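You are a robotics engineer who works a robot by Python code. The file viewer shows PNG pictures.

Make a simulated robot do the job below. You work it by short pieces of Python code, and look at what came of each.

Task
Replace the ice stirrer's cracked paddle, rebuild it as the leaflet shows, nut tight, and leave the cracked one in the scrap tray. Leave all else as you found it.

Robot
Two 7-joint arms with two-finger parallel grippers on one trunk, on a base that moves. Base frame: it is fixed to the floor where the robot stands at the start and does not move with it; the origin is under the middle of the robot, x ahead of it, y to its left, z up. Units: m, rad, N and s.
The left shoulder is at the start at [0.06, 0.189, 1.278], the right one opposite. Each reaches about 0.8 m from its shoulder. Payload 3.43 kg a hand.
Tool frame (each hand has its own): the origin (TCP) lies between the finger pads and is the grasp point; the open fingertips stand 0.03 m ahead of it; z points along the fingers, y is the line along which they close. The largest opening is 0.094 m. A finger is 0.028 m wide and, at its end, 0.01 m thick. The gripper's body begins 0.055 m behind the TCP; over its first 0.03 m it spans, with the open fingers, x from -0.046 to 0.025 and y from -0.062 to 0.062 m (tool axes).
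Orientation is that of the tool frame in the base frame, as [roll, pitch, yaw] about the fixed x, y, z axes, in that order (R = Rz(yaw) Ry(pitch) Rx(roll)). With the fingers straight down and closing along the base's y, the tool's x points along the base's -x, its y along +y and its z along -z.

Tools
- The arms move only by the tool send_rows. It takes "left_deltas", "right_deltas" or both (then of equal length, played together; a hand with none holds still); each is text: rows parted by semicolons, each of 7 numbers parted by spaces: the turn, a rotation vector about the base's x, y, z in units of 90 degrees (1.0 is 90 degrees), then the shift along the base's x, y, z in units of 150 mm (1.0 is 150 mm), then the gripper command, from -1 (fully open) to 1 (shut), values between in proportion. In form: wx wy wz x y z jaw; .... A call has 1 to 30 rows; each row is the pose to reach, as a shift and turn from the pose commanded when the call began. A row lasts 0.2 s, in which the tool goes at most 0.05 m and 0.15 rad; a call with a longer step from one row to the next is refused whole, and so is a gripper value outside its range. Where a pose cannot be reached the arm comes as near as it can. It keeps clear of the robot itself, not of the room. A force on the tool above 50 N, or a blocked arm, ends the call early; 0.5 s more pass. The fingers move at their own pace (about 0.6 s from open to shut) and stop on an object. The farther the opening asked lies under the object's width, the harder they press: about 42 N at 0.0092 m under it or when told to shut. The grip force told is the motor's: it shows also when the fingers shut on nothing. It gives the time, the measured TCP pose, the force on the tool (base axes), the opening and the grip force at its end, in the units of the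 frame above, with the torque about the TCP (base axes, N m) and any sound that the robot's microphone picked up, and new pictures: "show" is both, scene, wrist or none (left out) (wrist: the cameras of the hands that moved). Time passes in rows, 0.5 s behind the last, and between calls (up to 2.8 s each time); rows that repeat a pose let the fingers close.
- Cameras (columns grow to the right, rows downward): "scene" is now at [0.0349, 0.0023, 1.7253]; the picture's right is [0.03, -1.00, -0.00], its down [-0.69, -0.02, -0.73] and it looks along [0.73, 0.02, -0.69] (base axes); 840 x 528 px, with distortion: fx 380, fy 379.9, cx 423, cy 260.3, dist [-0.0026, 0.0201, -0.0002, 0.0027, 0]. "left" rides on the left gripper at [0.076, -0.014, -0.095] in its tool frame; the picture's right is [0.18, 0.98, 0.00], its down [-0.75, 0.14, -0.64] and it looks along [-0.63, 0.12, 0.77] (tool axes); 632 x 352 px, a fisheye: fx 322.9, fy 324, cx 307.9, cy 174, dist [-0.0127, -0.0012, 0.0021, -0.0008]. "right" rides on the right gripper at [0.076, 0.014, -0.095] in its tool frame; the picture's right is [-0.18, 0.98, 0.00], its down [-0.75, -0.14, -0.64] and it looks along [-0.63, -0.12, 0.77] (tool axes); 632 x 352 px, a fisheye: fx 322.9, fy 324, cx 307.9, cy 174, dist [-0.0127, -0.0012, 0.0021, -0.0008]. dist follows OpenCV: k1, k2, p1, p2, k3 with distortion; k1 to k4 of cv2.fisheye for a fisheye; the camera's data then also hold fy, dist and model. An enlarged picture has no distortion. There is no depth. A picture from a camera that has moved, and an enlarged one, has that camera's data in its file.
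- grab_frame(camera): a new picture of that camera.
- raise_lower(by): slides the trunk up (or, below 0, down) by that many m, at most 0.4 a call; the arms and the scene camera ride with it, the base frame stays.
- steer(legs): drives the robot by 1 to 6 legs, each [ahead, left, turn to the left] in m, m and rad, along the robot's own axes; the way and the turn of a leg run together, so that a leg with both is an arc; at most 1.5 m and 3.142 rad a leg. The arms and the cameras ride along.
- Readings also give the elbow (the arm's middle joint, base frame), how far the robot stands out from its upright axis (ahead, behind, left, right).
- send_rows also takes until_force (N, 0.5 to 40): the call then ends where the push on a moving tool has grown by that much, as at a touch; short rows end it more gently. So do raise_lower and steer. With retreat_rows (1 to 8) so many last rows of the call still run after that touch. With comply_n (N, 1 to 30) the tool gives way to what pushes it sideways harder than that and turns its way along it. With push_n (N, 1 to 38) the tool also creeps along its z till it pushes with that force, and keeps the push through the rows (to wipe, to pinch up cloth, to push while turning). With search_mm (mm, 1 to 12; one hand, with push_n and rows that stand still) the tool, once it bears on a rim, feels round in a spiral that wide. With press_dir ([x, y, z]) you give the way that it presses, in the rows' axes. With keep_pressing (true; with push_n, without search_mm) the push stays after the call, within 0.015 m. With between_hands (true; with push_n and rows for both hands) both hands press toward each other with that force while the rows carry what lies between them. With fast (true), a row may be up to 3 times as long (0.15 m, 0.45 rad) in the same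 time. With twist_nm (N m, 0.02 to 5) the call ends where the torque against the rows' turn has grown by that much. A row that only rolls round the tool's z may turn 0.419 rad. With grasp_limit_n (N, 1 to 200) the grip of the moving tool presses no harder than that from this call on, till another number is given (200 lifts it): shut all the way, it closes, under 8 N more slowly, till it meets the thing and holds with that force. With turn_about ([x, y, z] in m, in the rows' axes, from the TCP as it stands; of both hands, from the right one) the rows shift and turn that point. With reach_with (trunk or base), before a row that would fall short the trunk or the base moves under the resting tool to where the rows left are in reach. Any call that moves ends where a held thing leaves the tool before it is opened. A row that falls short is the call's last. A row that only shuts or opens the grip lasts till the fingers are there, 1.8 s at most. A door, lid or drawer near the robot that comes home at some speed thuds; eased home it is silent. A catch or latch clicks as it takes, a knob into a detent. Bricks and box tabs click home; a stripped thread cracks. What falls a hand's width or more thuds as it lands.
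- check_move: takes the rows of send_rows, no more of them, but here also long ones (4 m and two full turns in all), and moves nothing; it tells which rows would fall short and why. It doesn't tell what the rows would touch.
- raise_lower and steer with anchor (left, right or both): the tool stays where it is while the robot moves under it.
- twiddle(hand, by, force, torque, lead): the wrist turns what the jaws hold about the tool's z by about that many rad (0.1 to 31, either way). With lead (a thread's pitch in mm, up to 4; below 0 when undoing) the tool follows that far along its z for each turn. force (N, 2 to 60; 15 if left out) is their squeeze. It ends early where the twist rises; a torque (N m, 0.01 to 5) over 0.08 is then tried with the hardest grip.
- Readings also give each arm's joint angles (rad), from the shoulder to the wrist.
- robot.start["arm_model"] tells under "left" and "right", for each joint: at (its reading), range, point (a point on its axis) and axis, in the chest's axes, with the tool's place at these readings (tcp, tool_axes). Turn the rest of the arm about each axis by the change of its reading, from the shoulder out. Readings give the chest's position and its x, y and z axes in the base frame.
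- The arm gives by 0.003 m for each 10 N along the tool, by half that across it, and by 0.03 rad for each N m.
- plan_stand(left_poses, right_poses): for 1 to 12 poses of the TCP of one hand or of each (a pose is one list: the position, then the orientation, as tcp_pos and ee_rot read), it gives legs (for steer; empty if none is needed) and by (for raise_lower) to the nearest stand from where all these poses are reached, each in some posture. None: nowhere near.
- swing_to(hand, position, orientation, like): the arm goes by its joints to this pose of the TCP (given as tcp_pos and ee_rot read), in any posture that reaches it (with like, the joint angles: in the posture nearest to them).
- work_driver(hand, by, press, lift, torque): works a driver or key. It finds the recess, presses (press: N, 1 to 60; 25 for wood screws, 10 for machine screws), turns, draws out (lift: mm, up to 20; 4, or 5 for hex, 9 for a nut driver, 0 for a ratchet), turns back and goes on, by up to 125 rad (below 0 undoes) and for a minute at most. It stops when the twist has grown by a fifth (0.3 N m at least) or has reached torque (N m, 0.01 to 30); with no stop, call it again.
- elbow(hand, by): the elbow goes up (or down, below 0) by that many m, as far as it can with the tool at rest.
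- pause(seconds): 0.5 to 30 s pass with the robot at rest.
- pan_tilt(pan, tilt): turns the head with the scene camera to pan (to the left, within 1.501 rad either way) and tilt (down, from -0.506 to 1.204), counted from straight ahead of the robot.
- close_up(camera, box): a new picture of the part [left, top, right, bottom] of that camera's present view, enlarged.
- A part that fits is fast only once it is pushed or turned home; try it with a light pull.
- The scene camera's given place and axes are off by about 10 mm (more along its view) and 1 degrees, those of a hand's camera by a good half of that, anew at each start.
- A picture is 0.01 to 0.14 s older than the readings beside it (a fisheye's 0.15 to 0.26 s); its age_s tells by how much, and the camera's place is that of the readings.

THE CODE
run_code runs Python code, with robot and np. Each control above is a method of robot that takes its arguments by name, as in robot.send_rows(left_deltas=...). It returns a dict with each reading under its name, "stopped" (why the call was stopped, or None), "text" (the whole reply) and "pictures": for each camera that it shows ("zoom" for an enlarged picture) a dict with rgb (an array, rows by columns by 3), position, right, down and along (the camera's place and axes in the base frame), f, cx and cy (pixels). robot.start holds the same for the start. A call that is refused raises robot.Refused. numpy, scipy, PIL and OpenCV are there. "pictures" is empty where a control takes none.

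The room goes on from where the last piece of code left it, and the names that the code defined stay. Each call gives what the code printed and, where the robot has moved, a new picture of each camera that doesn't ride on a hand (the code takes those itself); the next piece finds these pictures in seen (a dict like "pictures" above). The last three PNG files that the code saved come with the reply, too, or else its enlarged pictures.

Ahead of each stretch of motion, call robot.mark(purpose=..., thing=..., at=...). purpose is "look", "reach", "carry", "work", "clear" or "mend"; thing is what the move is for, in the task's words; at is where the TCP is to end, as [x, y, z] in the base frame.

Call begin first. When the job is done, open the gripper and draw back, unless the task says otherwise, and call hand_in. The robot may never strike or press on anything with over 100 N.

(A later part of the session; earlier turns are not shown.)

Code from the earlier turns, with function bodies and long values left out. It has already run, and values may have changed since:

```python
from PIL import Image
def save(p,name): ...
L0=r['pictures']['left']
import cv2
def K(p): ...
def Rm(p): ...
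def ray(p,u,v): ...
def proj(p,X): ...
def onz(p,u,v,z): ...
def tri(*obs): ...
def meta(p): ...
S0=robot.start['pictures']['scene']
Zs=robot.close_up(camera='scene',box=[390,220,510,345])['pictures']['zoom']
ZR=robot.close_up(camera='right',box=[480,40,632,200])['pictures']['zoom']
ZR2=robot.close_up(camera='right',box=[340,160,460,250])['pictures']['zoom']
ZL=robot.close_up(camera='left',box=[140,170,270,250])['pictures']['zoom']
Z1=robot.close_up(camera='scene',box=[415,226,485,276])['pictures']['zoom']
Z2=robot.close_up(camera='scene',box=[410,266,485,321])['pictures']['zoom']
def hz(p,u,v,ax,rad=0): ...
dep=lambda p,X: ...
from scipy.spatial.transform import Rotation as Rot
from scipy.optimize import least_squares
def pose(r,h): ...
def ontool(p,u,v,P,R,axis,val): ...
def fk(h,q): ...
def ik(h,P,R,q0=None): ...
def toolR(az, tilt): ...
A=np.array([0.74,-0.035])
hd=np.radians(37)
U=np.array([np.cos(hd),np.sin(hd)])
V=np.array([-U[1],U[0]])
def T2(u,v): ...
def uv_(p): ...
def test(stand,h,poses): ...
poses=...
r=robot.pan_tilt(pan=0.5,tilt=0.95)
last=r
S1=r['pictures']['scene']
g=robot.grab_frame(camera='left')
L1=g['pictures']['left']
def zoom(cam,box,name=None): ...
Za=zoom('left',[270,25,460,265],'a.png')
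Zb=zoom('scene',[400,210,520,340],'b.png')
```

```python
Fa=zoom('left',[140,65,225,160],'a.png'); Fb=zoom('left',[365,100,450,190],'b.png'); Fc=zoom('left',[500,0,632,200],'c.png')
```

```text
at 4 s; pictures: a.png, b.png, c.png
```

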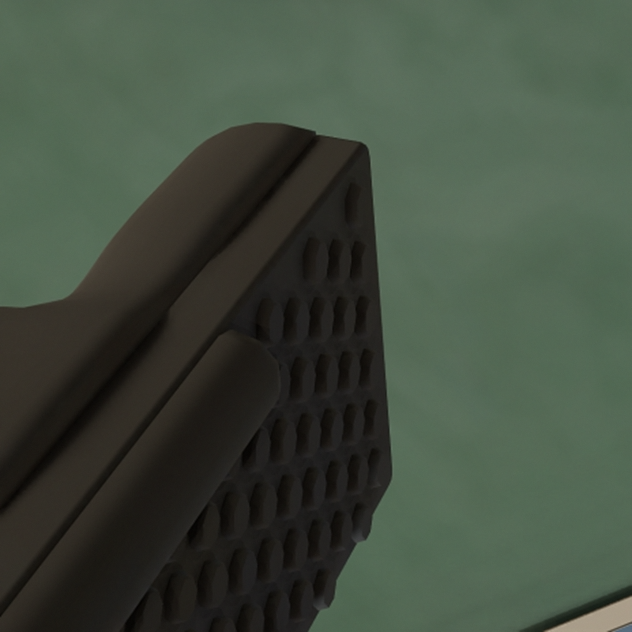

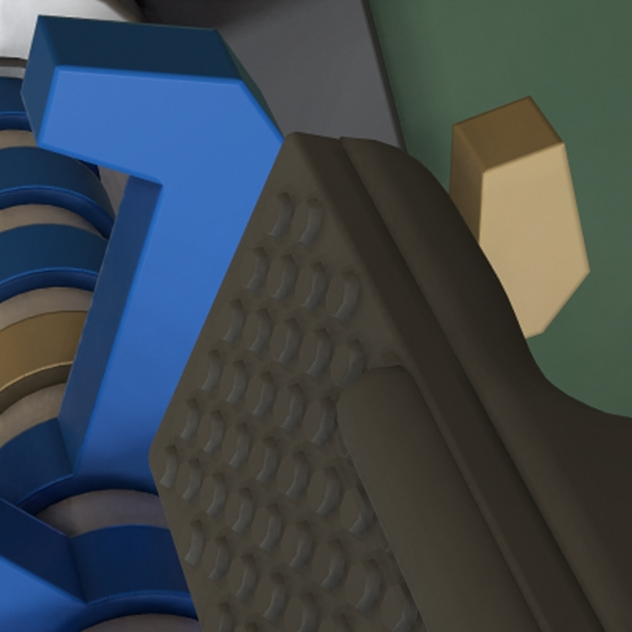

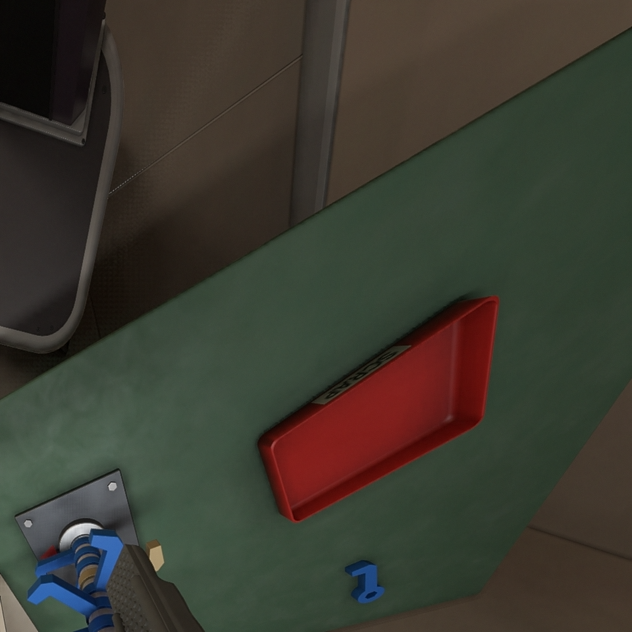

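```python
P,R=pose(last,'left'); print('cam in tool',R.T@(L1['position']-P), (R.T@Rm(L1)).T)
for i in range(3):
    g=robot.grab_frame(camera='left'); print(g.keys(), g['pictures']['left']['position'])
MT=np.array([0.076,-0.014,-0.095])
MR=Rot.from_matrix(np.array([R.T@Rm(L1),pose(robot.start,'left')[1].T@Rm(L0)])).mean().as_matrix(); print(MR.T)
def orth(M): u,s,vt=np.linalg.svd(M); return u@vt
FING=[(Fa,368,143,(1,-1)),(Fa,392,480,(-1,-1)),(Fb,289,131,(1,1)),(Fb,148,458,(-1,1))]
# obs: (pic, cam, poseid, stand, feature, u, v, sigma px)
OBS=[(Z2,'scene','s0',0,'bl',113,321,1.5),(Z2,'scene','s0',0,'br',675,402,1.5),(Zs,'scene','s0',0,'bn',378,454,1),(Z1,'scene','s0',0,'nut',402,142,2),
 (ZL,'left','l0',0,'bn',321,246,1),(ZL,'left','l0',0,'bl',501,431,1),(ZR2,'right','r0',0,'br',142,357,1),(ZR2,'right','r0',0,'bn',385,202,2),
 (Za,'left','l1',1,'bn',359,111,1),(Za,'left','l1',1,'br',136,209,1),
 (Zb,'scene','s1',1,'bn',316,454,1),(Zb,'scene','s1',1,'br',514,434,3),(Zb,'scene','s1',1,'nut',432,111,1)]
def corr(p,d,dp=None):
    q=dict(p); Rc=orth(Rm(p)); t=np.array(p['position'])+Rc@d[:3]; Rn=Rc@Rot.from_rotvec(d[3:]).as_matrix()
    if dp is not None: t=t+dp[:3]; Rn=Rot.from_rotvec(dp[3:]).as_matrix()@Rn
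    q['position']=t; q['right'],q['down'],q['along']=Rn.T; return q
def pp(p,X):
    c=(np.asarray(X)-p['position'])@Rm(p); return np.array([p['f']*c[0]/c[2]+p['cx'],p['f']*c[1]/c[2]+p['cy']])
def BA(OBS,init,verbose=True,sp=0.0006,sr=0.0015):
    cams=['left','right','scene']; ids=sorted({o[2] for o in OBS}); extra=sorted({o[4] for o in OBS}-{'bl','br','bn','bf','nut'})
    def un(x):
        c={k:x[6*i:6*i+6] for i,k in enumerate(cams)}; n=18
        ps={k:x[n+6*i:n+6*i+6] for i,k in enumerate(ids)}; n+=6*len(ids)
        odo=x[n:n+3]; ax,ay,zb,half,yaw,zn=x[n+3:n+9]; fg=x[n+9:n+12]; n+=12
        e=lambda a:np.array([ax+half*2**.5*np.cos(yaw+a),ay+half*2**.5*np.sin(yaw+a),zb])
        F=dict(bf=e(-np.pi/4),bl=e(np.pi/4),bn=e(3*np.pi/4),br=e(-3*np.pi/4),nut=np.array([ax,ay,zn]))
        for i,k in enumerate(extra): F[k]=x[n+3*i:n+3*i+3]
        return c,ps,odo,F,fg,(ax,ay,zb,half,yaw,zn)
    def res(x):
        c,ps,odo,F,fg,_=un(x); out=[]
        for p,cam,pid,st,f,u,v,s in OBS:
            X=F[f]
            if st==0: X=Rot.from_rotvec([0,0,odo[2]]).apply(X-[.74,-.03,0])+[.74+odo[0],-.03+odo[1],0]
            out+=list((pp(corr(p,c[cam],ps[pid]),X)-[u,v])/s)
        for p,u,v,(a,b) in FING:
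            q=dict(p); q['position']=MT; q['right'],q['down'],q['along']=MR.T
            out+=list((pp(corr(q,c['left']),[a*fg[0],b*fg[1],fg[2]])-[u,v])/2.)
        for k in cams:
            s=(.01,.017) if k=='scene' else (.004,.008)
            out+=list(c[k][:3]/s[0])+list(c[k][3:]/s[1])
        for k in ids: out+=list(ps[k][:3]/sp)+list(ps[k][3:]/sr)
        out+=list(odo/[.004,.004,.008])+list((fg-[.0135,.0475,.03])/[.0007,.0007,.0005])
        return np.array(out)
    x0=np.r_[np.zeros(18+6*len(ids)+3),.74,-.035,.877,.06,.63,1.12,.014,.047,.03,np.ravel([init[k] for k in extra])]
    s=least_squares(res,x0,x_scale=0.001); c,ps,odo,F,fg,m=un(s.x)
    cov=np.linalg.inv(s.jac.T@s.jac); sd=np.sqrt(np.diag(cov)); n=18+6*len(ids)+3
    if verbose:
        print('cost',2*s.cost,'model',np.array(m),'sd',sd[n:n+6]); print('odo',odo,'fing',fg)
        for i,k in enumerate(cams): print(k,c[k],sd[6*i:6*i+6])
        print('res',np.round(s.fun[:2*len(OBS)+8],1))
    return c,ps,F,m
C,ps,F,m=BA(OBS,{})
```

```text
cam in tool [ 0.0768 -0.0134 -0.0944] [[ 0.1849  0.9828  0.0003]
 [-0.7535  0.1418 -0.642 ]
 [-0.631   0.1185  0.7667]]
dict_keys(['stopped', 'text', 'taken', 'pictures']) [ 0.5345 -0.1362  1.2397]
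dict_keys(['stopped', 'text', 'taken', 'pictures']) [ 0.5345 -0.1362  1.2397]
dict_keys(['stopped', 'text', 'taken', 'pictures']) [ 0.5345 -0.1362  1.2397]
[[ 0.1844  0.9829  0.0006]
 [-0.7534  0.1417 -0.6422]
 [-0.6312  0.118   0.7666]]
cost 16.022423813505647 model [ 0.7189 -0.0236  0.8733  0.0597  0.6351  1.1169] sd [0.0025 0.0021 0.0041 0.0006 0.0052 0.0031]
odo [-0.      0.0001  0.0012] fing [0.0137 0.0476 0.03  ]
left [ 0.006   0.0014  0.0067  0.0052 -0.0005  0.0012] [0.0009 0.0007 0.0017 0.0042 0.0055 0.0018]
right [-0.001  -0.002  -0.0056 -0.0003 -0.0024 -0.0025] [0.0033 0.0032 0.0032 0.0052 0.0056 0.006 ]
scene [-0.0083  0.0046  0.0025 -0.018  -0.0078 -0.0042] [0.0039 0.0061 0.0059 0.0064 0.0045 0.0041]
res [ 0.3  0.  -0.1  0.  -0.1  0.  -0.1  0.   0.   0.8 -0.1 -0.7 -0.6  0.6  1.  -1.1 -0.2  0.   0.2 -0.1 -0.2  0.1  0.3 -0.4  0.  -0.  -0.2 -0.   0.3
 -0.2  0.4  0.2 -0.5 -0.1]
at 4 s; pictures: none, as the robot has not moved
```

```python
def jaw(w): return float(np.clip(1-2*w/0.094,-1,1))
class St: pass
st=St(); st.P,st.R=pose(last,'left'); st.R=toolR(0.9,0); st.P=np.array([0.6113,-0.1217,1.1448]); st.j=-1.0; st.log=[]
def campose(p):
    Rt=orth(Rm(p))@MR.T; return np.array(p['position'])-Rt@MT,Rt
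def plan(wps,v=0.04,w=0.13,acc=0.014,blend=0.03,P0=None,R0=None,j0=None):
    # wps: (P,R,jaw[,speed per row]); smooth path, eased at both ends
    P=[st.P if P0 is None else P0]+[np.array(a[0],float) for a in wps]; R=[st.R if R0 is None else R0]+[a[1] for a in wps]; J=[st.j if j0 is None else j0]+[a[2] for a in wps]
    S=[];Vs=[]
    for i in range(len(wps)):
        rv=Rot.from_matrix(R[i+1]@R[i].T).as_rotvec(); L=max(np.linalg.norm(P[i+1]-P[i]),np.linalg.norm(rv)*v/w,1e-4)
        n=max(int(L/0.0005),1); vi=wps[i][3] if len(wps[i])>3 else v
        for k in range(n):
            t=k/n; S.append(np.r_[P[i]+t*(P[i+1]-P[i]),(Rot.from_rotvec(t*rv)*Rot.from_matrix(R[i])).as_quat(),J[i]+t*(J[i+1]-J[i])]); Vs.append(vi)
    S.append(np.r_[P[-1],Rot.from_matrix(R[-1]).as_quat(),J[-1]]); Vs.append(Vs[-1]); S=np.array(S); Vs=np.array(Vs); N=len(S)
    for i in range(1,N):
        if S[i,3:7]@S[i-1,3:7]<0: S[i,3:7]*=-1
    h=int(blend/0.0005/2); cs=np.vstack([np.zeros(8),np.cumsum(S,0)]); S2=S.copy()
    for i in range(N):
        k=min(h,i,N-1-i); S2[i]=(cs[i+k+1]-cs[i-k])/(2*k+1)
    s=np.arange(N)*0.0005; Vs=Vs.copy(); Vs[0]=min(Vs[0],0.003); Vs[-1]=min(Vs[-1],0.002)
    for i in range(1,N): Vs[i]=min(Vs[i],np.sqrt(Vs[i-1]**2+2*acc*0.0005))
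    for i in range(N-2,-1,-1): Vs[i]=min(Vs[i],np.sqrt(Vs[i+1]**2+2*acc*0.6*0.0005))
    t=np.r_[0,np.cumsum(0.0005/((Vs[1:]+Vs[:-1])/2))]; n=max(int(np.ceil(t[-1])),1)
    out=[]
    for k in range(1,n+1):
        x=np.array([np.interp(t[-1]*k/n,t,S2[:,c]) for c in range(8)]); out.append((x[:3],Rot.from_quat(x[3:7]).as_matrix(),x[7]))
    return out
def rowtext(rows,P0=None,R0=None):
    P0=st.P if P0 is None else P0; R0=st.R if R0 is None else R0
    return '; '.join(' '.join(f'{x:.5f}' for x in np.r_[Rot.from_matrix(R@R0.T).as_rotvec()/(np.pi/2),(P-P0)/0.15,np.clip(j,-1,1)]) for P,R,j in rows)
def rep(r):
    global last; last=r; P,R=pose(r,'left')
    print('t',r['clock'],'stop',r['stopped'],'| tcp',P,'err mm',np.round((P-st.P)*1000,1),'rot err deg',np.round(np.degrees(Rot.from_matrix(R@st.R.T).as_rotvec()),2),'F',r['left_force'],'M',r['left_moment'],'w',r['left_gripper_width'],'grip',r['left_finger_force'],'q',r['left_joint angles'],'chest',r['chest position'][2])
    known=('clock','left_','right_','trunk travel','robot x','stands out','chest ','head pan')
    for l in r['text'].split('\n'):
        if not l.startswith(known): print('  >',l)
def send(rows,**kw):
    for i in range(0,len(rows),30):
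        ch=rows[i:i+30]; r=robot.send_rows(left_deltas=rowtext(ch),**kw)
        if r['stopped'] or any(k in kw for k in ('push_n','comply_n')):
            st.P,st.R=pose(r,'left'); st.j=ch[-1][2]
        else: st.P,st.R,st.j=ch[-1]
        rep(r)
        if r['stopped']: break
    return r
def go(wps,kw={},**k): return send(plan(wps,**k),**kw)
def chk(wps,**k):
    rows=plan(wps,**k); n=len(rows); rows=[rows[i] for i in np.unique(np.linspace(0,n-1,min(n,30)).round().astype(int))]
    print(n,'rows:',robot.check_move(left_deltas=rowtext(rows))['text'])
def snap(name=None):
    p=robot.grab_frame(camera='left')['pictures']['left']
    if name: save(p,name)
    P,R=campose(p); print('cam-implied tcp',P,'vs cmd mm',np.round((P-st.P)*1000,1),np.round(np.degrees(Rot.from_matrix(R@st.R.T).as_rotvec()),2)); return p
AX=np.array([0.7189,-0.0236]); Rn=toolR(-10,0)
wps=[([0.635,-0.10,1.18],toolR(-2,0),-1),([*AX,1.18],Rn,jaw(0.07))]
chk(wps)
robot.mark(purpose='reach',thing='nut',at=[*AX,1.18])
go(wps); L2=snap('a.png'); Zd=zoom('left',[200,20,420,240],'b.png'); Ze=zoom('scene',[400,200,520,340],'c.png')
```

```text
8 rows: every row is in reach
t 6.9 stop None | tcp [ 0.7178 -0.0227  1.18  ] err mm [-1.1  0.9 -0. ] rot err deg [ 0.07  0.22 -0.06] F [-0.2, 0.2, -0.7] M [0.01, 0.0, -0.01] w 0.0699 grip 0.1 q [0.033, 0.321, 0.222, 1.785, 0.0, 0.817, -0.223] chest 1.2779
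  > left joints allow a turn about the tool's z of: [2.793, -3.142]
cam-implied tcp [ 0.717  -0.0228  1.1805] vs cmd mm [-1.9  0.8  0.5] [ 0.01  0.32 -0.09]
at 7 s; pictures: scene, a.png, b.png, c.png
```

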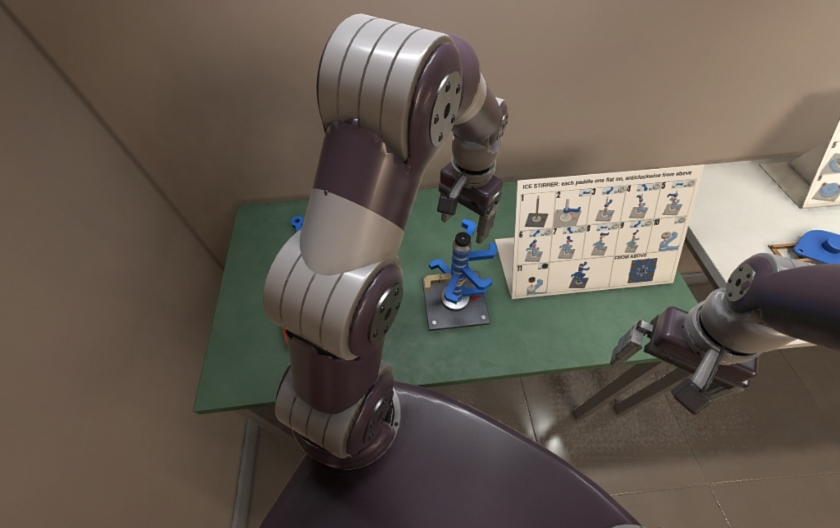

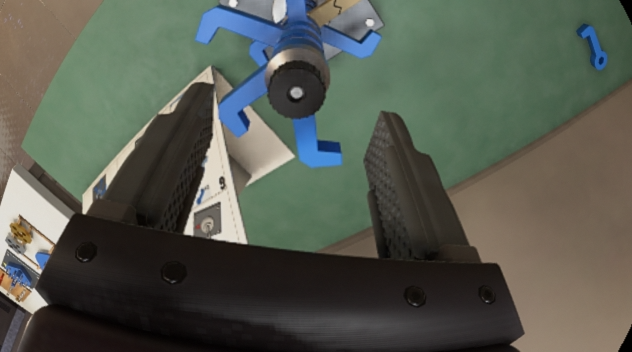

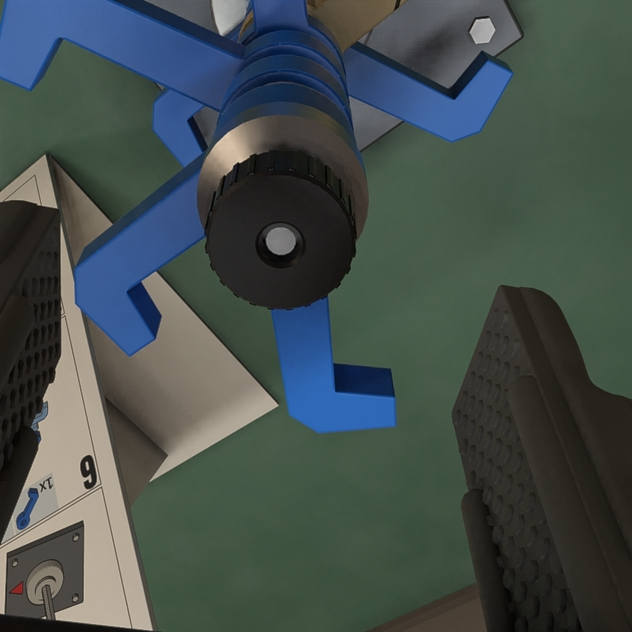

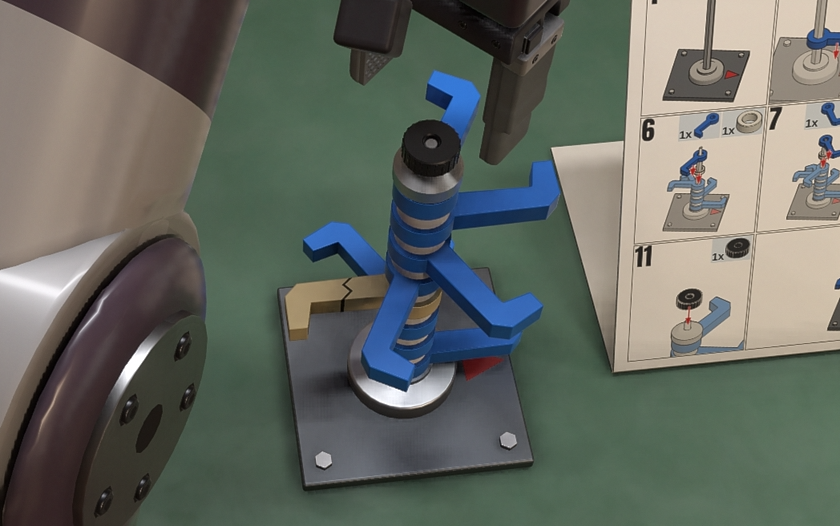

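```python
def add(p,cam,pid,stn,s,**f):
    for k,(u,v) in f.items(): OBS.append((p,cam,pid,stn,k,u,v,s))
add(Zd,'left','l2',1,1.2,p8a=(334,391),p8b=(396,397),p8c=(396,426),p8d=(321,433),p8e=(291,414),p7a=(127,292),p7b=(155,340),p7c=(130,355),p7d=(76,302),p7e=(78,265),p6a=(63,37),p6b=(27,89),p3a=(455,99),p3b=(489,57),p3c=(513,73),p3d=(480,132),p3e=(452,141),bl=(482,31),nut=(281,243))
add(Z1,'scene','s0',0,2,p8a=(337,87),p8b=(266,87),p8c=(262,54),p8d=(353,48),p8e=(391,66),p7a=(577,211),p7b=(549,169),p7c=(583,153),p7d=(641,203),p7e=(637,235),p6a=(642,467),p6b=(682,428),p6c=(722,441))
add(Z2,'scene','s0',0,2,p4a=(237,233),p4b=(259,278),p4c=(226,294),p4d=(178,241),p4e=(186,209),p5a=(466,224),p5b=(535,234),p5c=(538,266),p5d=(451,270),p5e=(417,247),p3a=(191,126),p3b=(153,161),p3c=(119,150),p3d=(153,95),p3e=(189,86),p1b=(524,151),p1c=(554,136),p1d=(600,181))
add(Za,'left','l1',1,1.5,p6a=(194,398),p6b=(160,424),p6c=(135,407),p6d=(174,362),p6e=(204,364))
add(Fb,'left','l1',1,3,p5a=(162,184),p5b=(40,146),p5c=(57,68),p5d=(238,80),p4b=(484,171),p4c=(565,143),p4d=(589,271))
add(Ze,'scene','s2',1,1.2,bn=(324,460),br=(508,440),nut=(431,141))
add(Zb,'scene','s1',1,1.5,p4a=(302,287),p4b=(299,311),p4c=(279,313),p4d=(277,275),p4e=(290,263),p8c=(435,35),p8d=(476,46),p8e=(485,62))
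FING+= [(Zd,502,285,(1,1),0.0699),(Zd,452,418,(-1,1),0.0699),(Zd,59,209,(1,-1),0.0699)]
FING=[f if len(f)==5 else (*f,0.0941) for f in FING]
def BA(OBS,verbose=True,sp=0.0006,sr=0.002):
    cams=['left','right','scene']; ids=sorted({o[2] for o in OBS})
    def un(x):
        c={k:x[6*i:6*i+6] for i,k in enumerate(cams)}; n=18
        ps={k:x[n+6*i:n+6*i+6] for i,k in enumerate(ids)}; n+=6*len(ids)
        odo=x[n:n+3]; m=x[n+3:n+11]; ax,ay,zb,half,yaw,zn,z8,pitch=m; fg=x[n+11:n+14]; n+=14
        ol=x[n:n+10].reshape(5,2); n+=10; sl=x[n:n+8]
        e=lambda a:np.array([ax+half*2**.5*np.cos(yaw+a),ay+half*2**.5*np.sin(yaw+a),zb])
        F=dict(bf=e(-np.pi/4),bl=e(np.pi/4),bn=e(3*np.pi/4),br=e(-3*np.pi/4),nut=np.array([ax,ay,zn]))
        for k in range(1,9):
            a=yaw-np.pi/2+(k-1)*np.pi/3+sl[k-1]; ca,sa=np.cos(a),np.sin(a)
            for l,(r_,t_) in zip('abcde',ol): F[f'p{k}{l}']=np.array([ax+ca*r_-sa*t_,ay+sa*r_+ca*t_,z8-(8-k)*pitch])
        return c,ps,odo,F,fg,m,ol,sl
    def res(x):
        c,ps,odo,F,fg,m,ol,sl=un(x); out=[]; cache={}; Ro=Rot.from_rotvec([0,0,odo[2]]).as_matrix()
        for p,cam,pid,stn,f,u,v,s in OBS:
            X=F[f]
            if stn==0: X=Ro@(X-[.74,-.03,0])+[.74+odo[0],-.03+odo[1],0]
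            if id(p) not in cache: cache[id(p)]=corr(p,c[cam],ps[pid])
            out+=list((pp(cache[id(p)],X)-[u,v])/s)
        for p,u,v,(a,b),w in FING:
            q=dict(p); q['position']=MT; q['right'],q['down'],q['along']=MR.T
            out+=list((pp(corr(q,c['left']),[a*fg[0],b*(fg[1]+w/2),fg[2]])-[u,v])/(p['f']/1000))
        for k in cams:
            s=(.01,.017) if k=='scene' else (.005,.009)
            out+=list(c[k][:3]/s[0])+list(c[k][3:]/s[1])
        for k in ids: out+=list(ps[k][:3]/sp)+list(ps[k][3:]/sr)
        out+=list(odo/[.004,.004,.008])+list((fg-[.0135,.0005,.03])/[.0007,.0007,.0005])+list(sl/0.02)
        return np.array(out)
    x0=np.r_[np.zeros(18+6*len(ids)+3),.719,-.0236,.873,.06,.635,1.117,1.083,.026,.014,0,.03,.07,.007,.076,.025,.087,.022,.087,.0,.08,-.007,np.zeros(8)]
    s=least_squares(res,x0,x_scale=0.001,loss='soft_l1',f_scale=2); c,ps,odo,F,fg,m,ol,sl=un(s.x)
    cov=np.linalg.inv(s.jac.T@s.jac); sd=np.sqrt(np.diag(cov)); n=18+6*len(ids)+3
    if verbose:
        print('cost',2*s.cost,len(s.fun),'model',np.array(m),'sd',sd[n:n+8]); print('odo',odo,'fing',fg); print('outline',ol.ravel(),'slop deg',np.degrees(sl))
        for i,k in enumerate(cams): print(k,c[k],sd[6*i:6*i+6])
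        rr=s.fun[:2*len(OBS)].reshape(-1,2); print('big',[(o[2],o[4],np.round(e,1)) for o,e in zip(OBS,rr) if np.abs(e).max()>2]); print('fing res',np.round(s.fun[2*len(OBS):2*len(OBS)+2*len(FING)],1))
    return c,ps,F,m,ol
C,ps,F,m,OL=BA(OBS); print(ps)
```

```text
cost 171.1190655263975 260 model [ 0.7163 -0.0223  0.8781  0.0597  0.6354  1.1203  1.0851  0.0251] sd [0.0011 0.0006 0.0024 0.0003 0.0033 0.0016 0.0016 0.0002]
odo [-0.0007  0.0012  0.003 ] fing [0.0141 0.0016 0.03  ]
outline [ 0.0628  0.0075  0.067   0.0243  0.0776  0.024   0.0777  0.0013  0.0694 -0.0066] slop deg [-0.1958 -0.      0.3225  0.0628 -0.0795 -0.2709  0.1023  0.0593]
left [0.0051 0.0017 0.0037 0.0044 0.0055 0.0021] [0.0003 0.0005 0.0012 0.0024 0.0022 0.0012]
right [-0.0005 -0.0024 -0.0117 -0.0013 -0.0008 -0.0031] [0.0039 0.0039 0.0049 0.0061 0.0063 0.0069]
scene [-0.0105  0.0106 -0.0042 -0.0102 -0.0086 -0.0065] [0.0029 0.003  0.0035 0.0036 0.0036 0.003 ]
big [('l2', 'p7a', array([ 1.3, -2. ])), ('l2', 'p7b', array([ 1.8, -2.4])), ('l2', 'p6a', array([-2.3, -0.6])), ('l2', 'p6b', array([3. , 0.6])), ('s0', 'p8b', array([-0.6, -4.7])), ('s0', 'p7a', array([0.1, 2.7])), ('s0', 'p7c', array([-0.7,  2.2])), ('s0', 'p7d', array([-0.6,  2.2])), ('l1', 'p6d', array([-1.5,  3.6]))]
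fing res [ 0.  -0.1 -0.1  0.8  1.4  0.8 -0.3  0.6 -1.   0.1 -0.1 -3.2  0.2 -0.4]
{'l0': array([ 0.0001, -0.0001,  0.0002, -0.0008, -0.0009,  0.0004]), 'l1': array([-0.0003, -0.0001,  0.0001,  0.0008,  0.0002, -0.0002]), 'l2': array([ 0.0002,  0.0001, -0.0004,  0.0003,  0.0007,  0.0001]), 'r0': array([-0.0001,  0.    ,  0.0001, -0.0001, -0.    ,  0.0001]), 's0': array([-0.    ,  0.    , -0.0003, -0.0002,  0.0013, -0.0004]), 's1': array([-0.    ,  0.    ,  0.0002,  0.0003, -0.0004,  0.0009]), 's2': array([ 0.0001,  0.    ,  0.0001,  0.0005, -0.0004, -0.0004])}
at 7 s; pictures: none, as the robot has not moved
```

```python
from scipy.ndimage import map_coordinates, gaussian_filter
def cl(p): return corr(p,C['left'])
def cs(p): return corr(p,C['scene'])
def PP(p,X):
    c=(np.atleast_2d(X)-p['position'])@Rm(p); return np.c_[p['f']*c[:,0]/c[:,2]+p['cx'],p['f']*c[:,1]/c[:,2]+p['cy']]
def circ(c,r,n=90,a0=0,a1=360,R=np.eye(3)):
    a=np.radians(np.linspace(a0,a1,n)); return np.array(c)+np.c_[r*np.cos(a),r*np.sin(a),0*a]@R.T
def padl(c,yaw,ol=None,R=np.eye(3)):
    ol=OL if ol is None else ol; pts=np.vstack([[0.016,ol[0,1]],ol,[0.016,ol[4,1]]]); ca,sa=np.cos(yaw),np.sin(yaw)
    return np.array(c)+np.c_[ca*pts[:,0]-sa*pts[:,1],sa*pts[:,0]+ca*pts[:,1],0*pts[:,0]]@R.T
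def over(p,curves,name,sc=1.5,gam=0.7):
    im=cv2.resize(p['rgb'],None,fx=sc,fy=sc,interpolation=cv2.INTER_CUBIC); im=(255*(im/255.)**gam).astype(np.uint8)
    cols=[(255,0,0),(255,255,0),(0,255,0),(255,0,255),(0,255,255)]
    for i,X in enumerate(curves):
        uv=(PP(p,X)+0.5)*sc-0.5; cv2.polylines(im,[np.round(uv*16).astype(np.int32)],False,cols[i%5],1,cv2.LINE_AA,4)
    Image.fromarray(im).save(name)
AX=np.array(m[:2]); YAW=m[4]; z8=m[6]
def pyaw(k): return YAW-np.pi/2+(k-1)*np.pi/3
cur=[circ([*AX,m[5]],.015),circ([*AX,m[5]-.012],.015),circ([*AX,z8+.010],.018),circ([*AX,z8+.002],.018)]
for k in range(8,2,-1):
    zt=z8-(8-k)*m[7]; cur+=[padl([*AX,zt],pyaw(k))]
    if k>5: cur+=[circ([*AX,zt],.0175,a0=100,a1=280),circ([*AX,zt-.013],.0175,a0=100,a1=280)]
over(corr(Zd,C['left'],ps['l2']),cur,'a.png'); over(corr(Z1,C['scene'],ps['s0']),[Rot.from_rotvec([0,0,.003]).apply(c-[.74,-.03,0])+[.7393,-.0288,0] for c in cur],'b.png')
Zf=zoom('scene',[425,215,500,310]); over(corr(Zf,C['scene'],ps['s2']),cur,'c.png',sc=1.8)
```

```text
at 7 s; pictures: a.png, b.png, c.png
```

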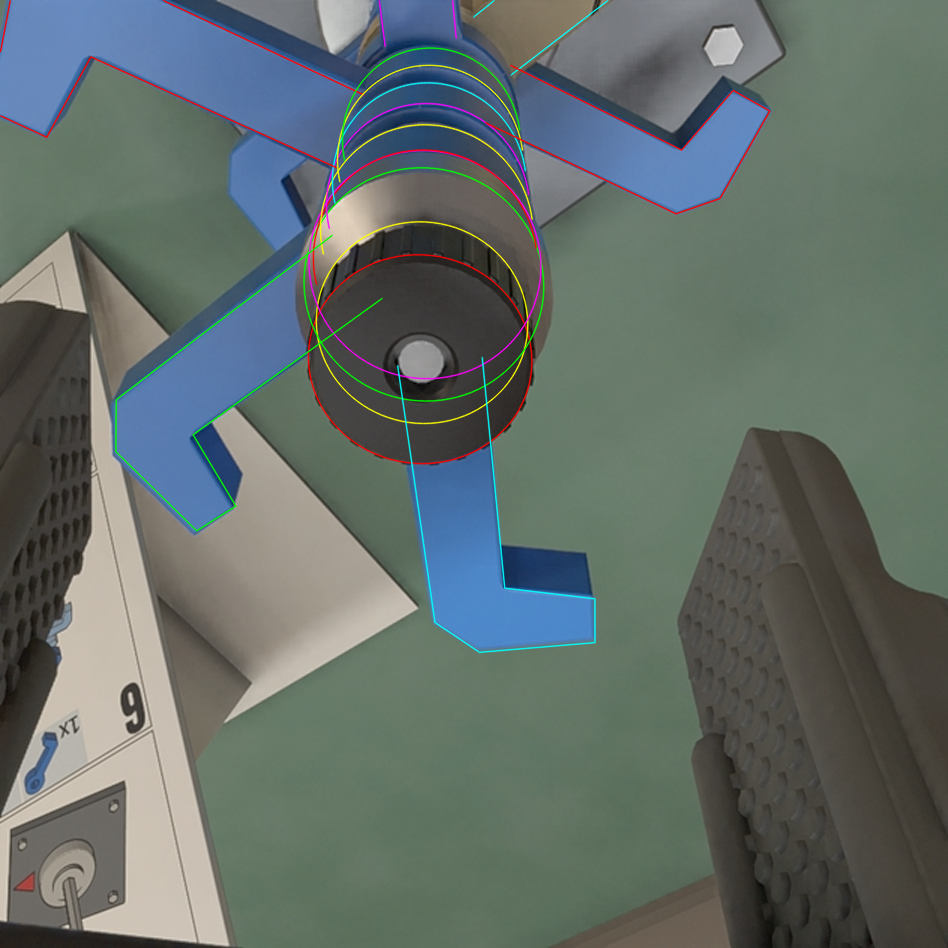

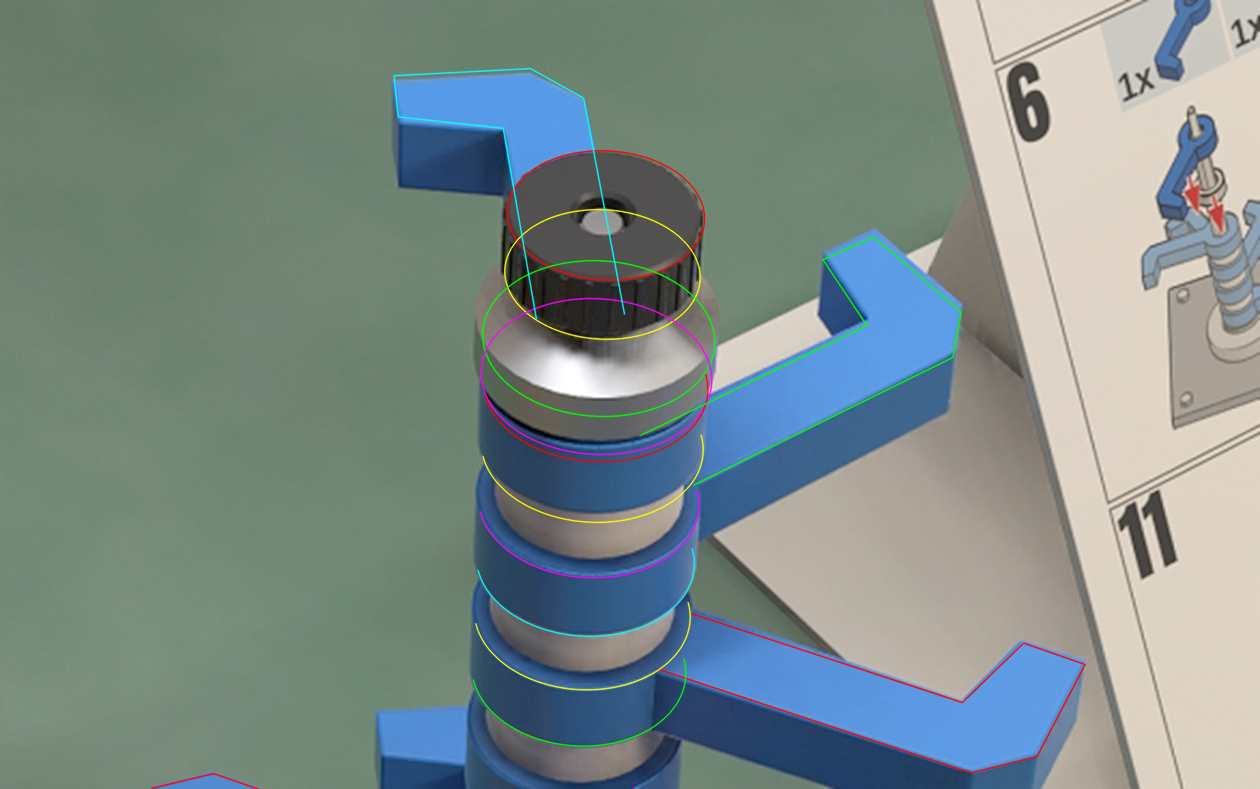

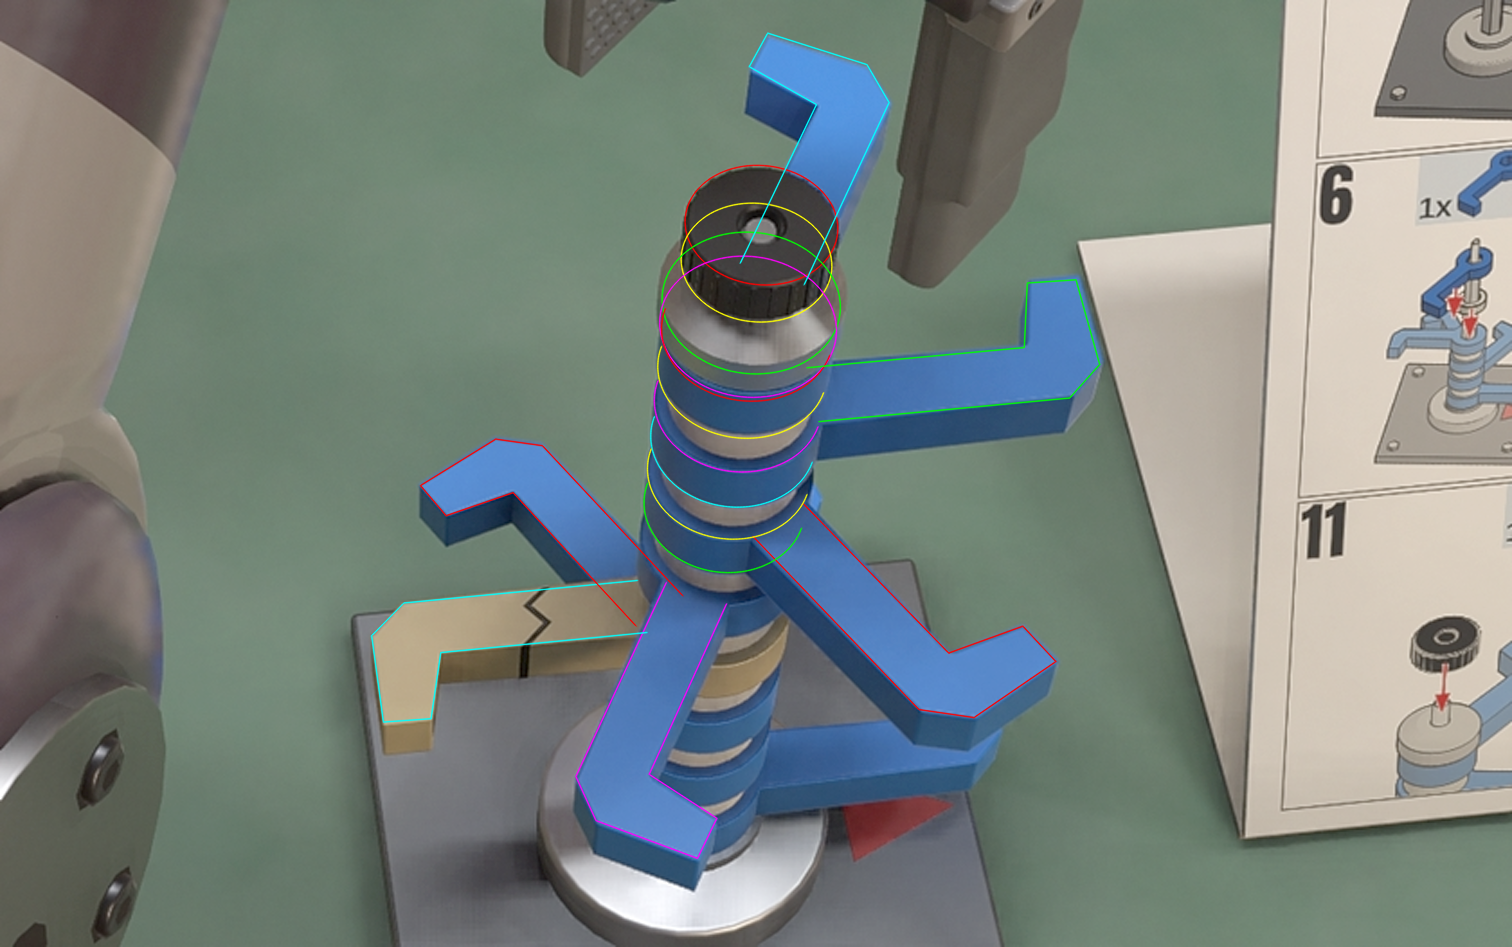

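```python
def rebase(p=None):
    # take the measured pose as the best guess of the commanded one
    P,R=campose(p); P2,R2=pose(last,'left'); st.P=(P+P2)/2; st.R=Rot.from_matrix(np.array([R,R2])).mean().as_matrix()
rebase(L2)
robot.mark(purpose='reach',thing='nut',at=[*AX,1.136])
go([([*AX,1.136],Rn,jaw(0.045))],v=0.02); L3=snap(); Zg=zoom('left',[220,60,400,240]); Zh=zoom('scene',[425,195,500,270])
cur=[circ([*AX,m[5]],.015),circ([*AX,m[5]-.012],.015),circ([*AX,z8+.014],.019),padl([*AX,z8],pyaw(8)),padl([*AX,z8-m[7]],pyaw(7))]
def fingers(p,w):
    P,R=campose(p); return [P+np.array([[.014,s*(w/2+.001),0],[.014,s*(w/2+.001),.03],[-.014,s*(w/2+.001),.03],[-.014,s*(w/2+.001),0]])@R.T for s in(1,-1)]
fg=fingers(L3,last['left_gripper_width'])
over(cl(Zg),cur+fg,'a.png'); over(cs(Zh),cur+fg,'b.png')
```

```text
t 8.2 stop None | tcp [ 0.7168 -0.024   1.1366] err mm [ 0.5 -1.7  0.6] rot err deg [ 0.14 -0.08  0.05] F [0.0, 0.2, 0.3] M [-0.02, 0.0, 0.02] w 0.0451 grip 0.1 q [0.03, 0.375, 0.284, 1.801, -0.002, 0.679, -0.218] chest 1.2779
  > left joints allow a turn about the tool's z of: [2.793, -3.142]
cam-implied tcp [ 0.7155 -0.0242  1.1359] vs cmd mm [-0.8 -2.  -0.1] [ 0.07 -0.02 -0.03]
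at 8 s; pictures: scene, a.png, b.png
```

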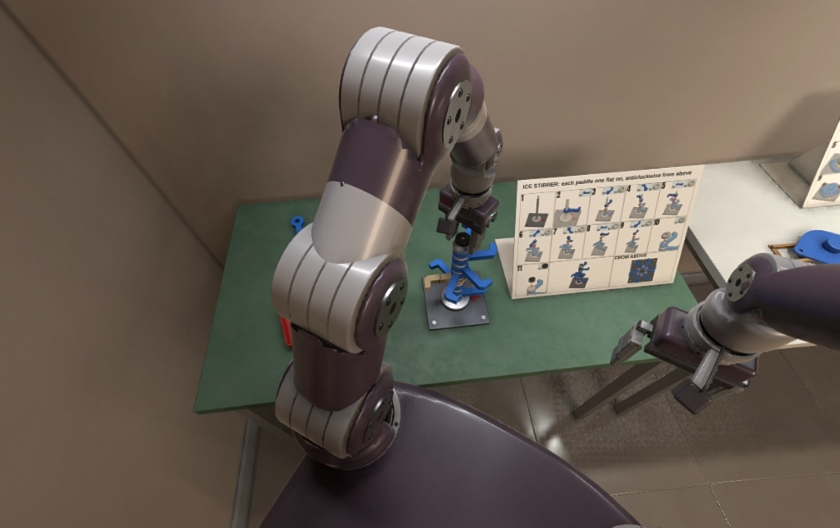

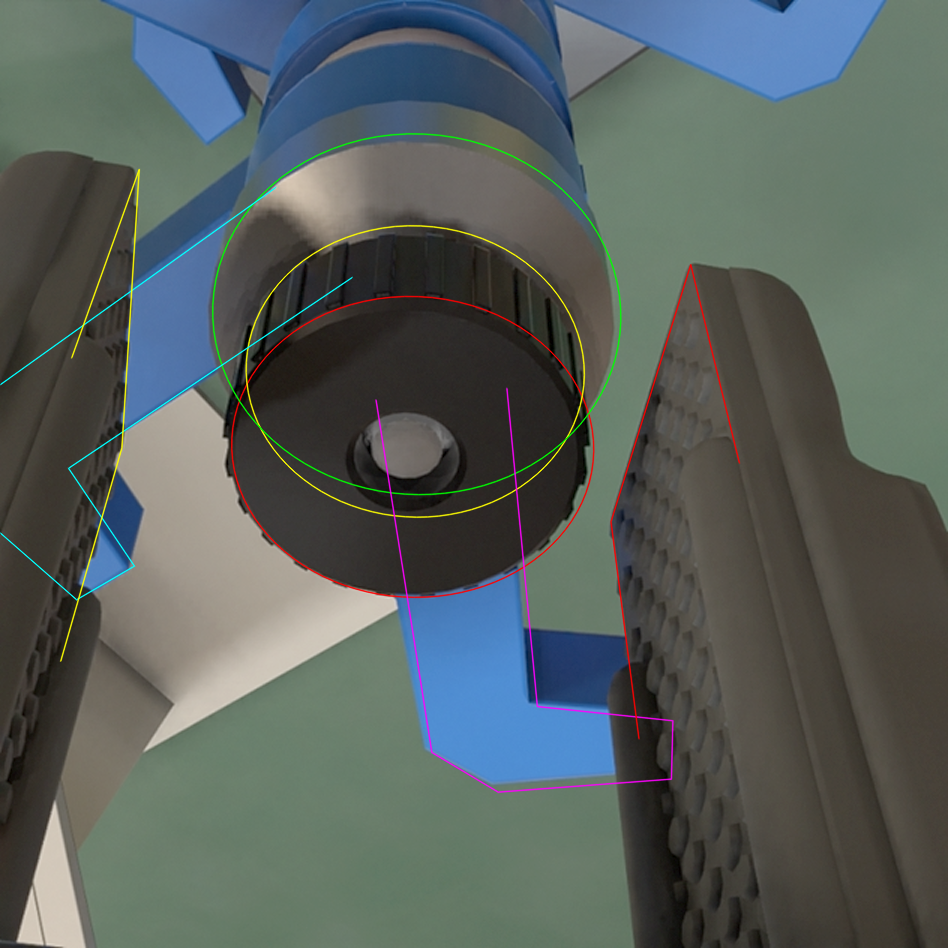

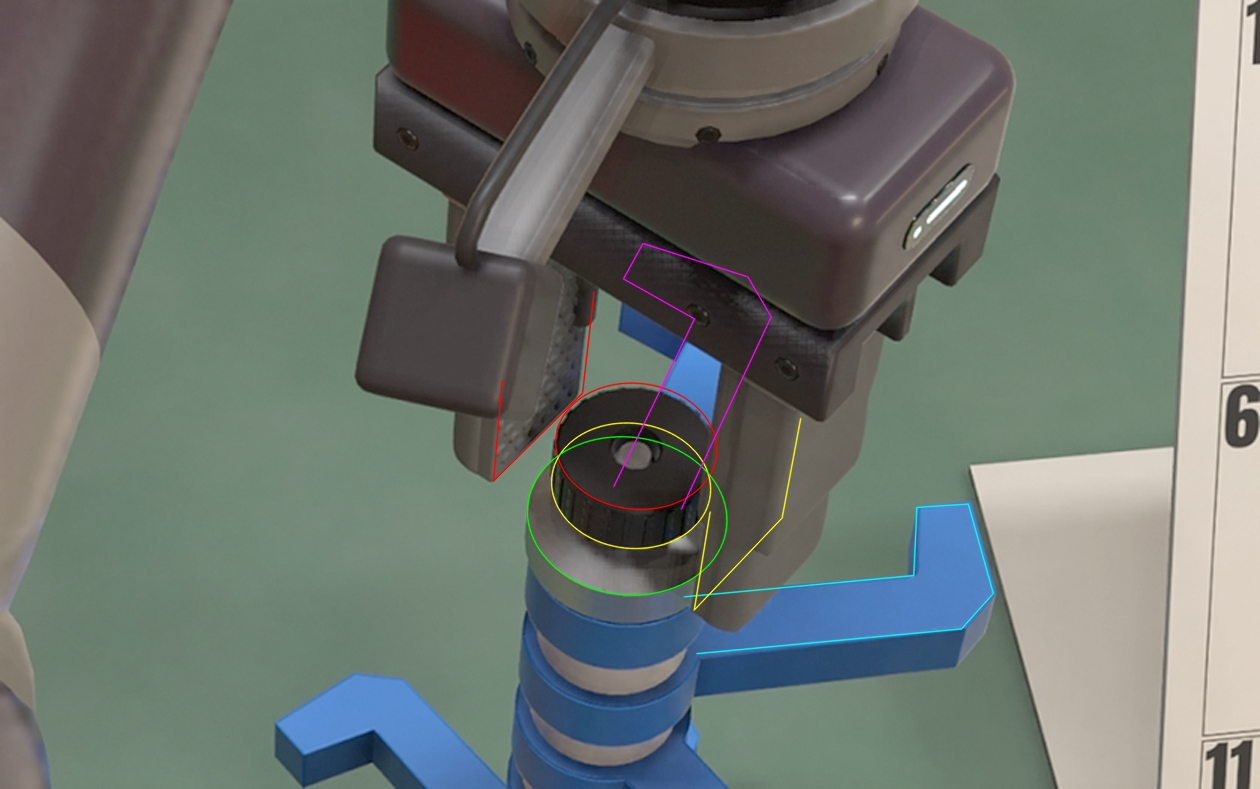

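```python
print(last['chest position'],last['chest axes'],last['robot x, y, heading'])
robot.mark(purpose='work',thing='nut',at=[*AX,1.136])
Pt=st.P+[0.0008,0.0015,0]
send([(Pt,st.R,jaw(0.036)),(Pt,st.R,1),(Pt,st.R,1),(Pt,st.R,1)],grasp_limit_n=20); L4=snap()
print(last['chest position'],last['chest axes'],last['robot x, y, heading'])
Zg=zoom('left',[220,60,400,240]); over(cl(Zg),cur+fingers(L4,last['left_gripper_width']),'a.png')
```

```text
[0.2802, -0.2317, 1.2779] [[0.9999, 0.0159, -0.0012], [-0.0159, 0.9999, -0.0001], [0.0012, 0.0002, 1.0]] [0.2797, -0.233, 0.021]
t 9.8 stop None | tcp [ 0.718  -0.0227  1.1352] err mm [ 0.9 -1.9 -0.8] rot err deg [ 0.11 -0.25  0.05] F [1.3, 2.7, -0.5] M [0.02, -0.01, 0.0] w 0.0289 grip 20.1 q [0.031, 0.375, 0.284, 1.801, -0.005, 0.677, -0.218] chest 1.278
  > left joints allow a turn about the tool's z of: [2.793, -3.142]
cam-implied tcp [ 0.7162 -0.0213  1.1356] vs cmd mm [-0.9 -0.5 -0.4] [ 0.17 -0.23 -0.01]
[0.2806, -0.2299, 1.278] [[0.9999, 0.0159, -0.0015], [-0.0159, 0.9999, -0.0006], [0.0015, 0.0006, 1.0]] [0.2797, -0.233, 0.021]
at 10 s; pictures: scene, a.png
```

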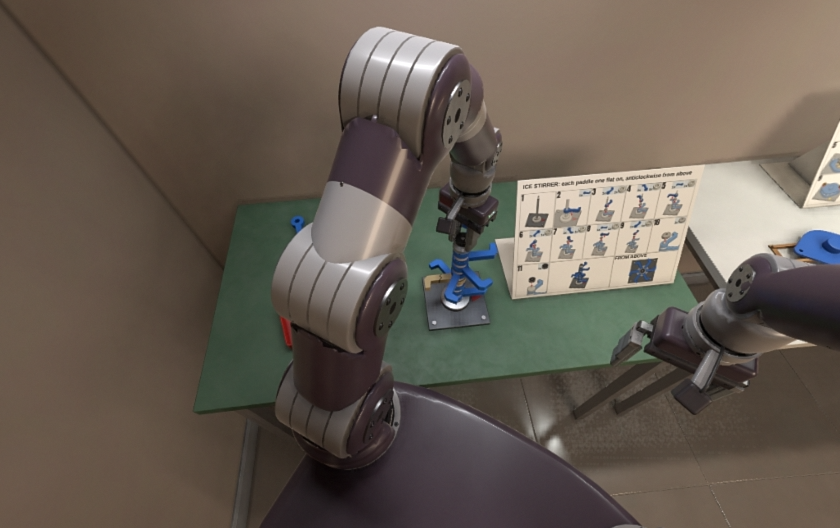

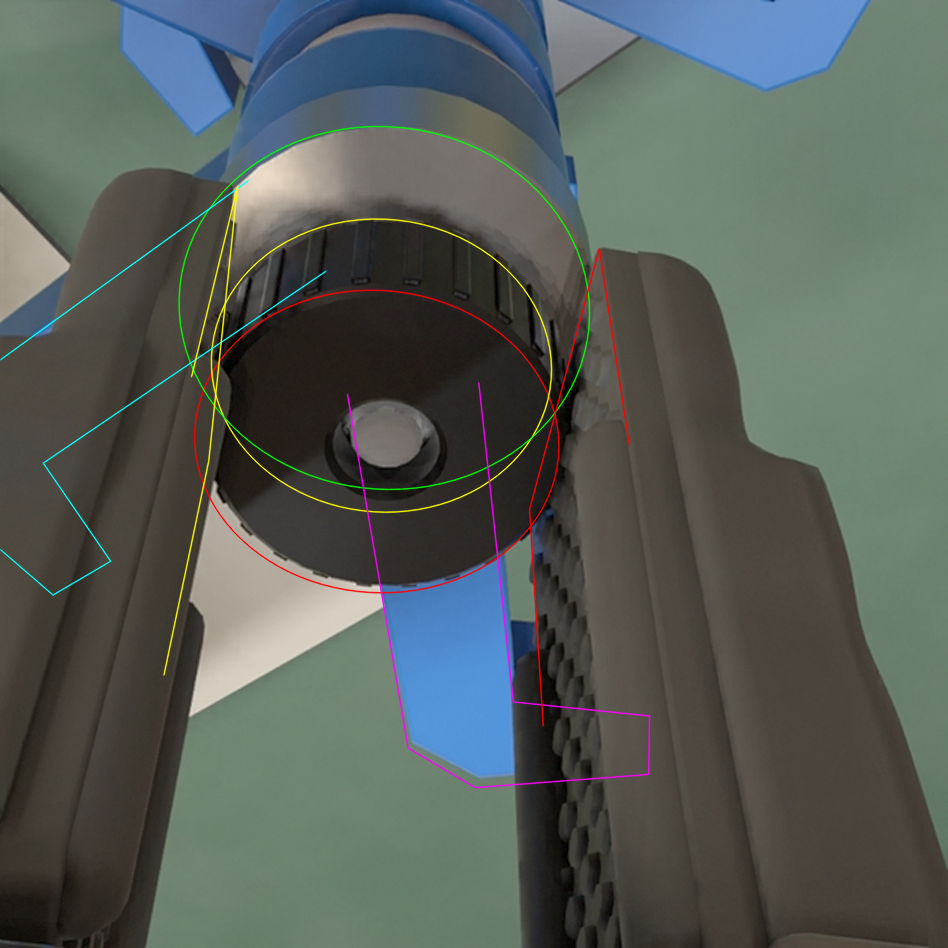

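```python
robot.mark(purpose='work',thing='nut',at=[*AX,1.155])
r=robot.twiddle(hand='left',by=-31,force=20,torque=1.2,lead=-1.25); rep(r)
L5=snap(); Zg=zoom('left',[200,40,420,240],'a.png'); Zh=zoom('scene',[425,195,500,270],'b.png')
```

```text
t 81.5 stop None | tcp [ 0.7193 -0.0231  1.1387] err mm [ 2.2 -2.3  2.7] rot err deg [  1.02   0.2  159.86] F [0.5, -0.2, 0.3] M [0.01, 0.0, 0.04] w 0.0449 grip 0.0 q [0.033, 0.298, 0.442, 1.67, -0.002, 0.742, 2.569] chest 1.2772
  > fingers rolled: -18.5
  > strokes: 7
cam-implied tcp [ 0.7188 -0.0219  1.139 ] vs cmd mm [ 1.8 -1.1  3. ] [  0.98   0.21 159.95]
at 82 s; pictures: scene, a.png, b.png
```

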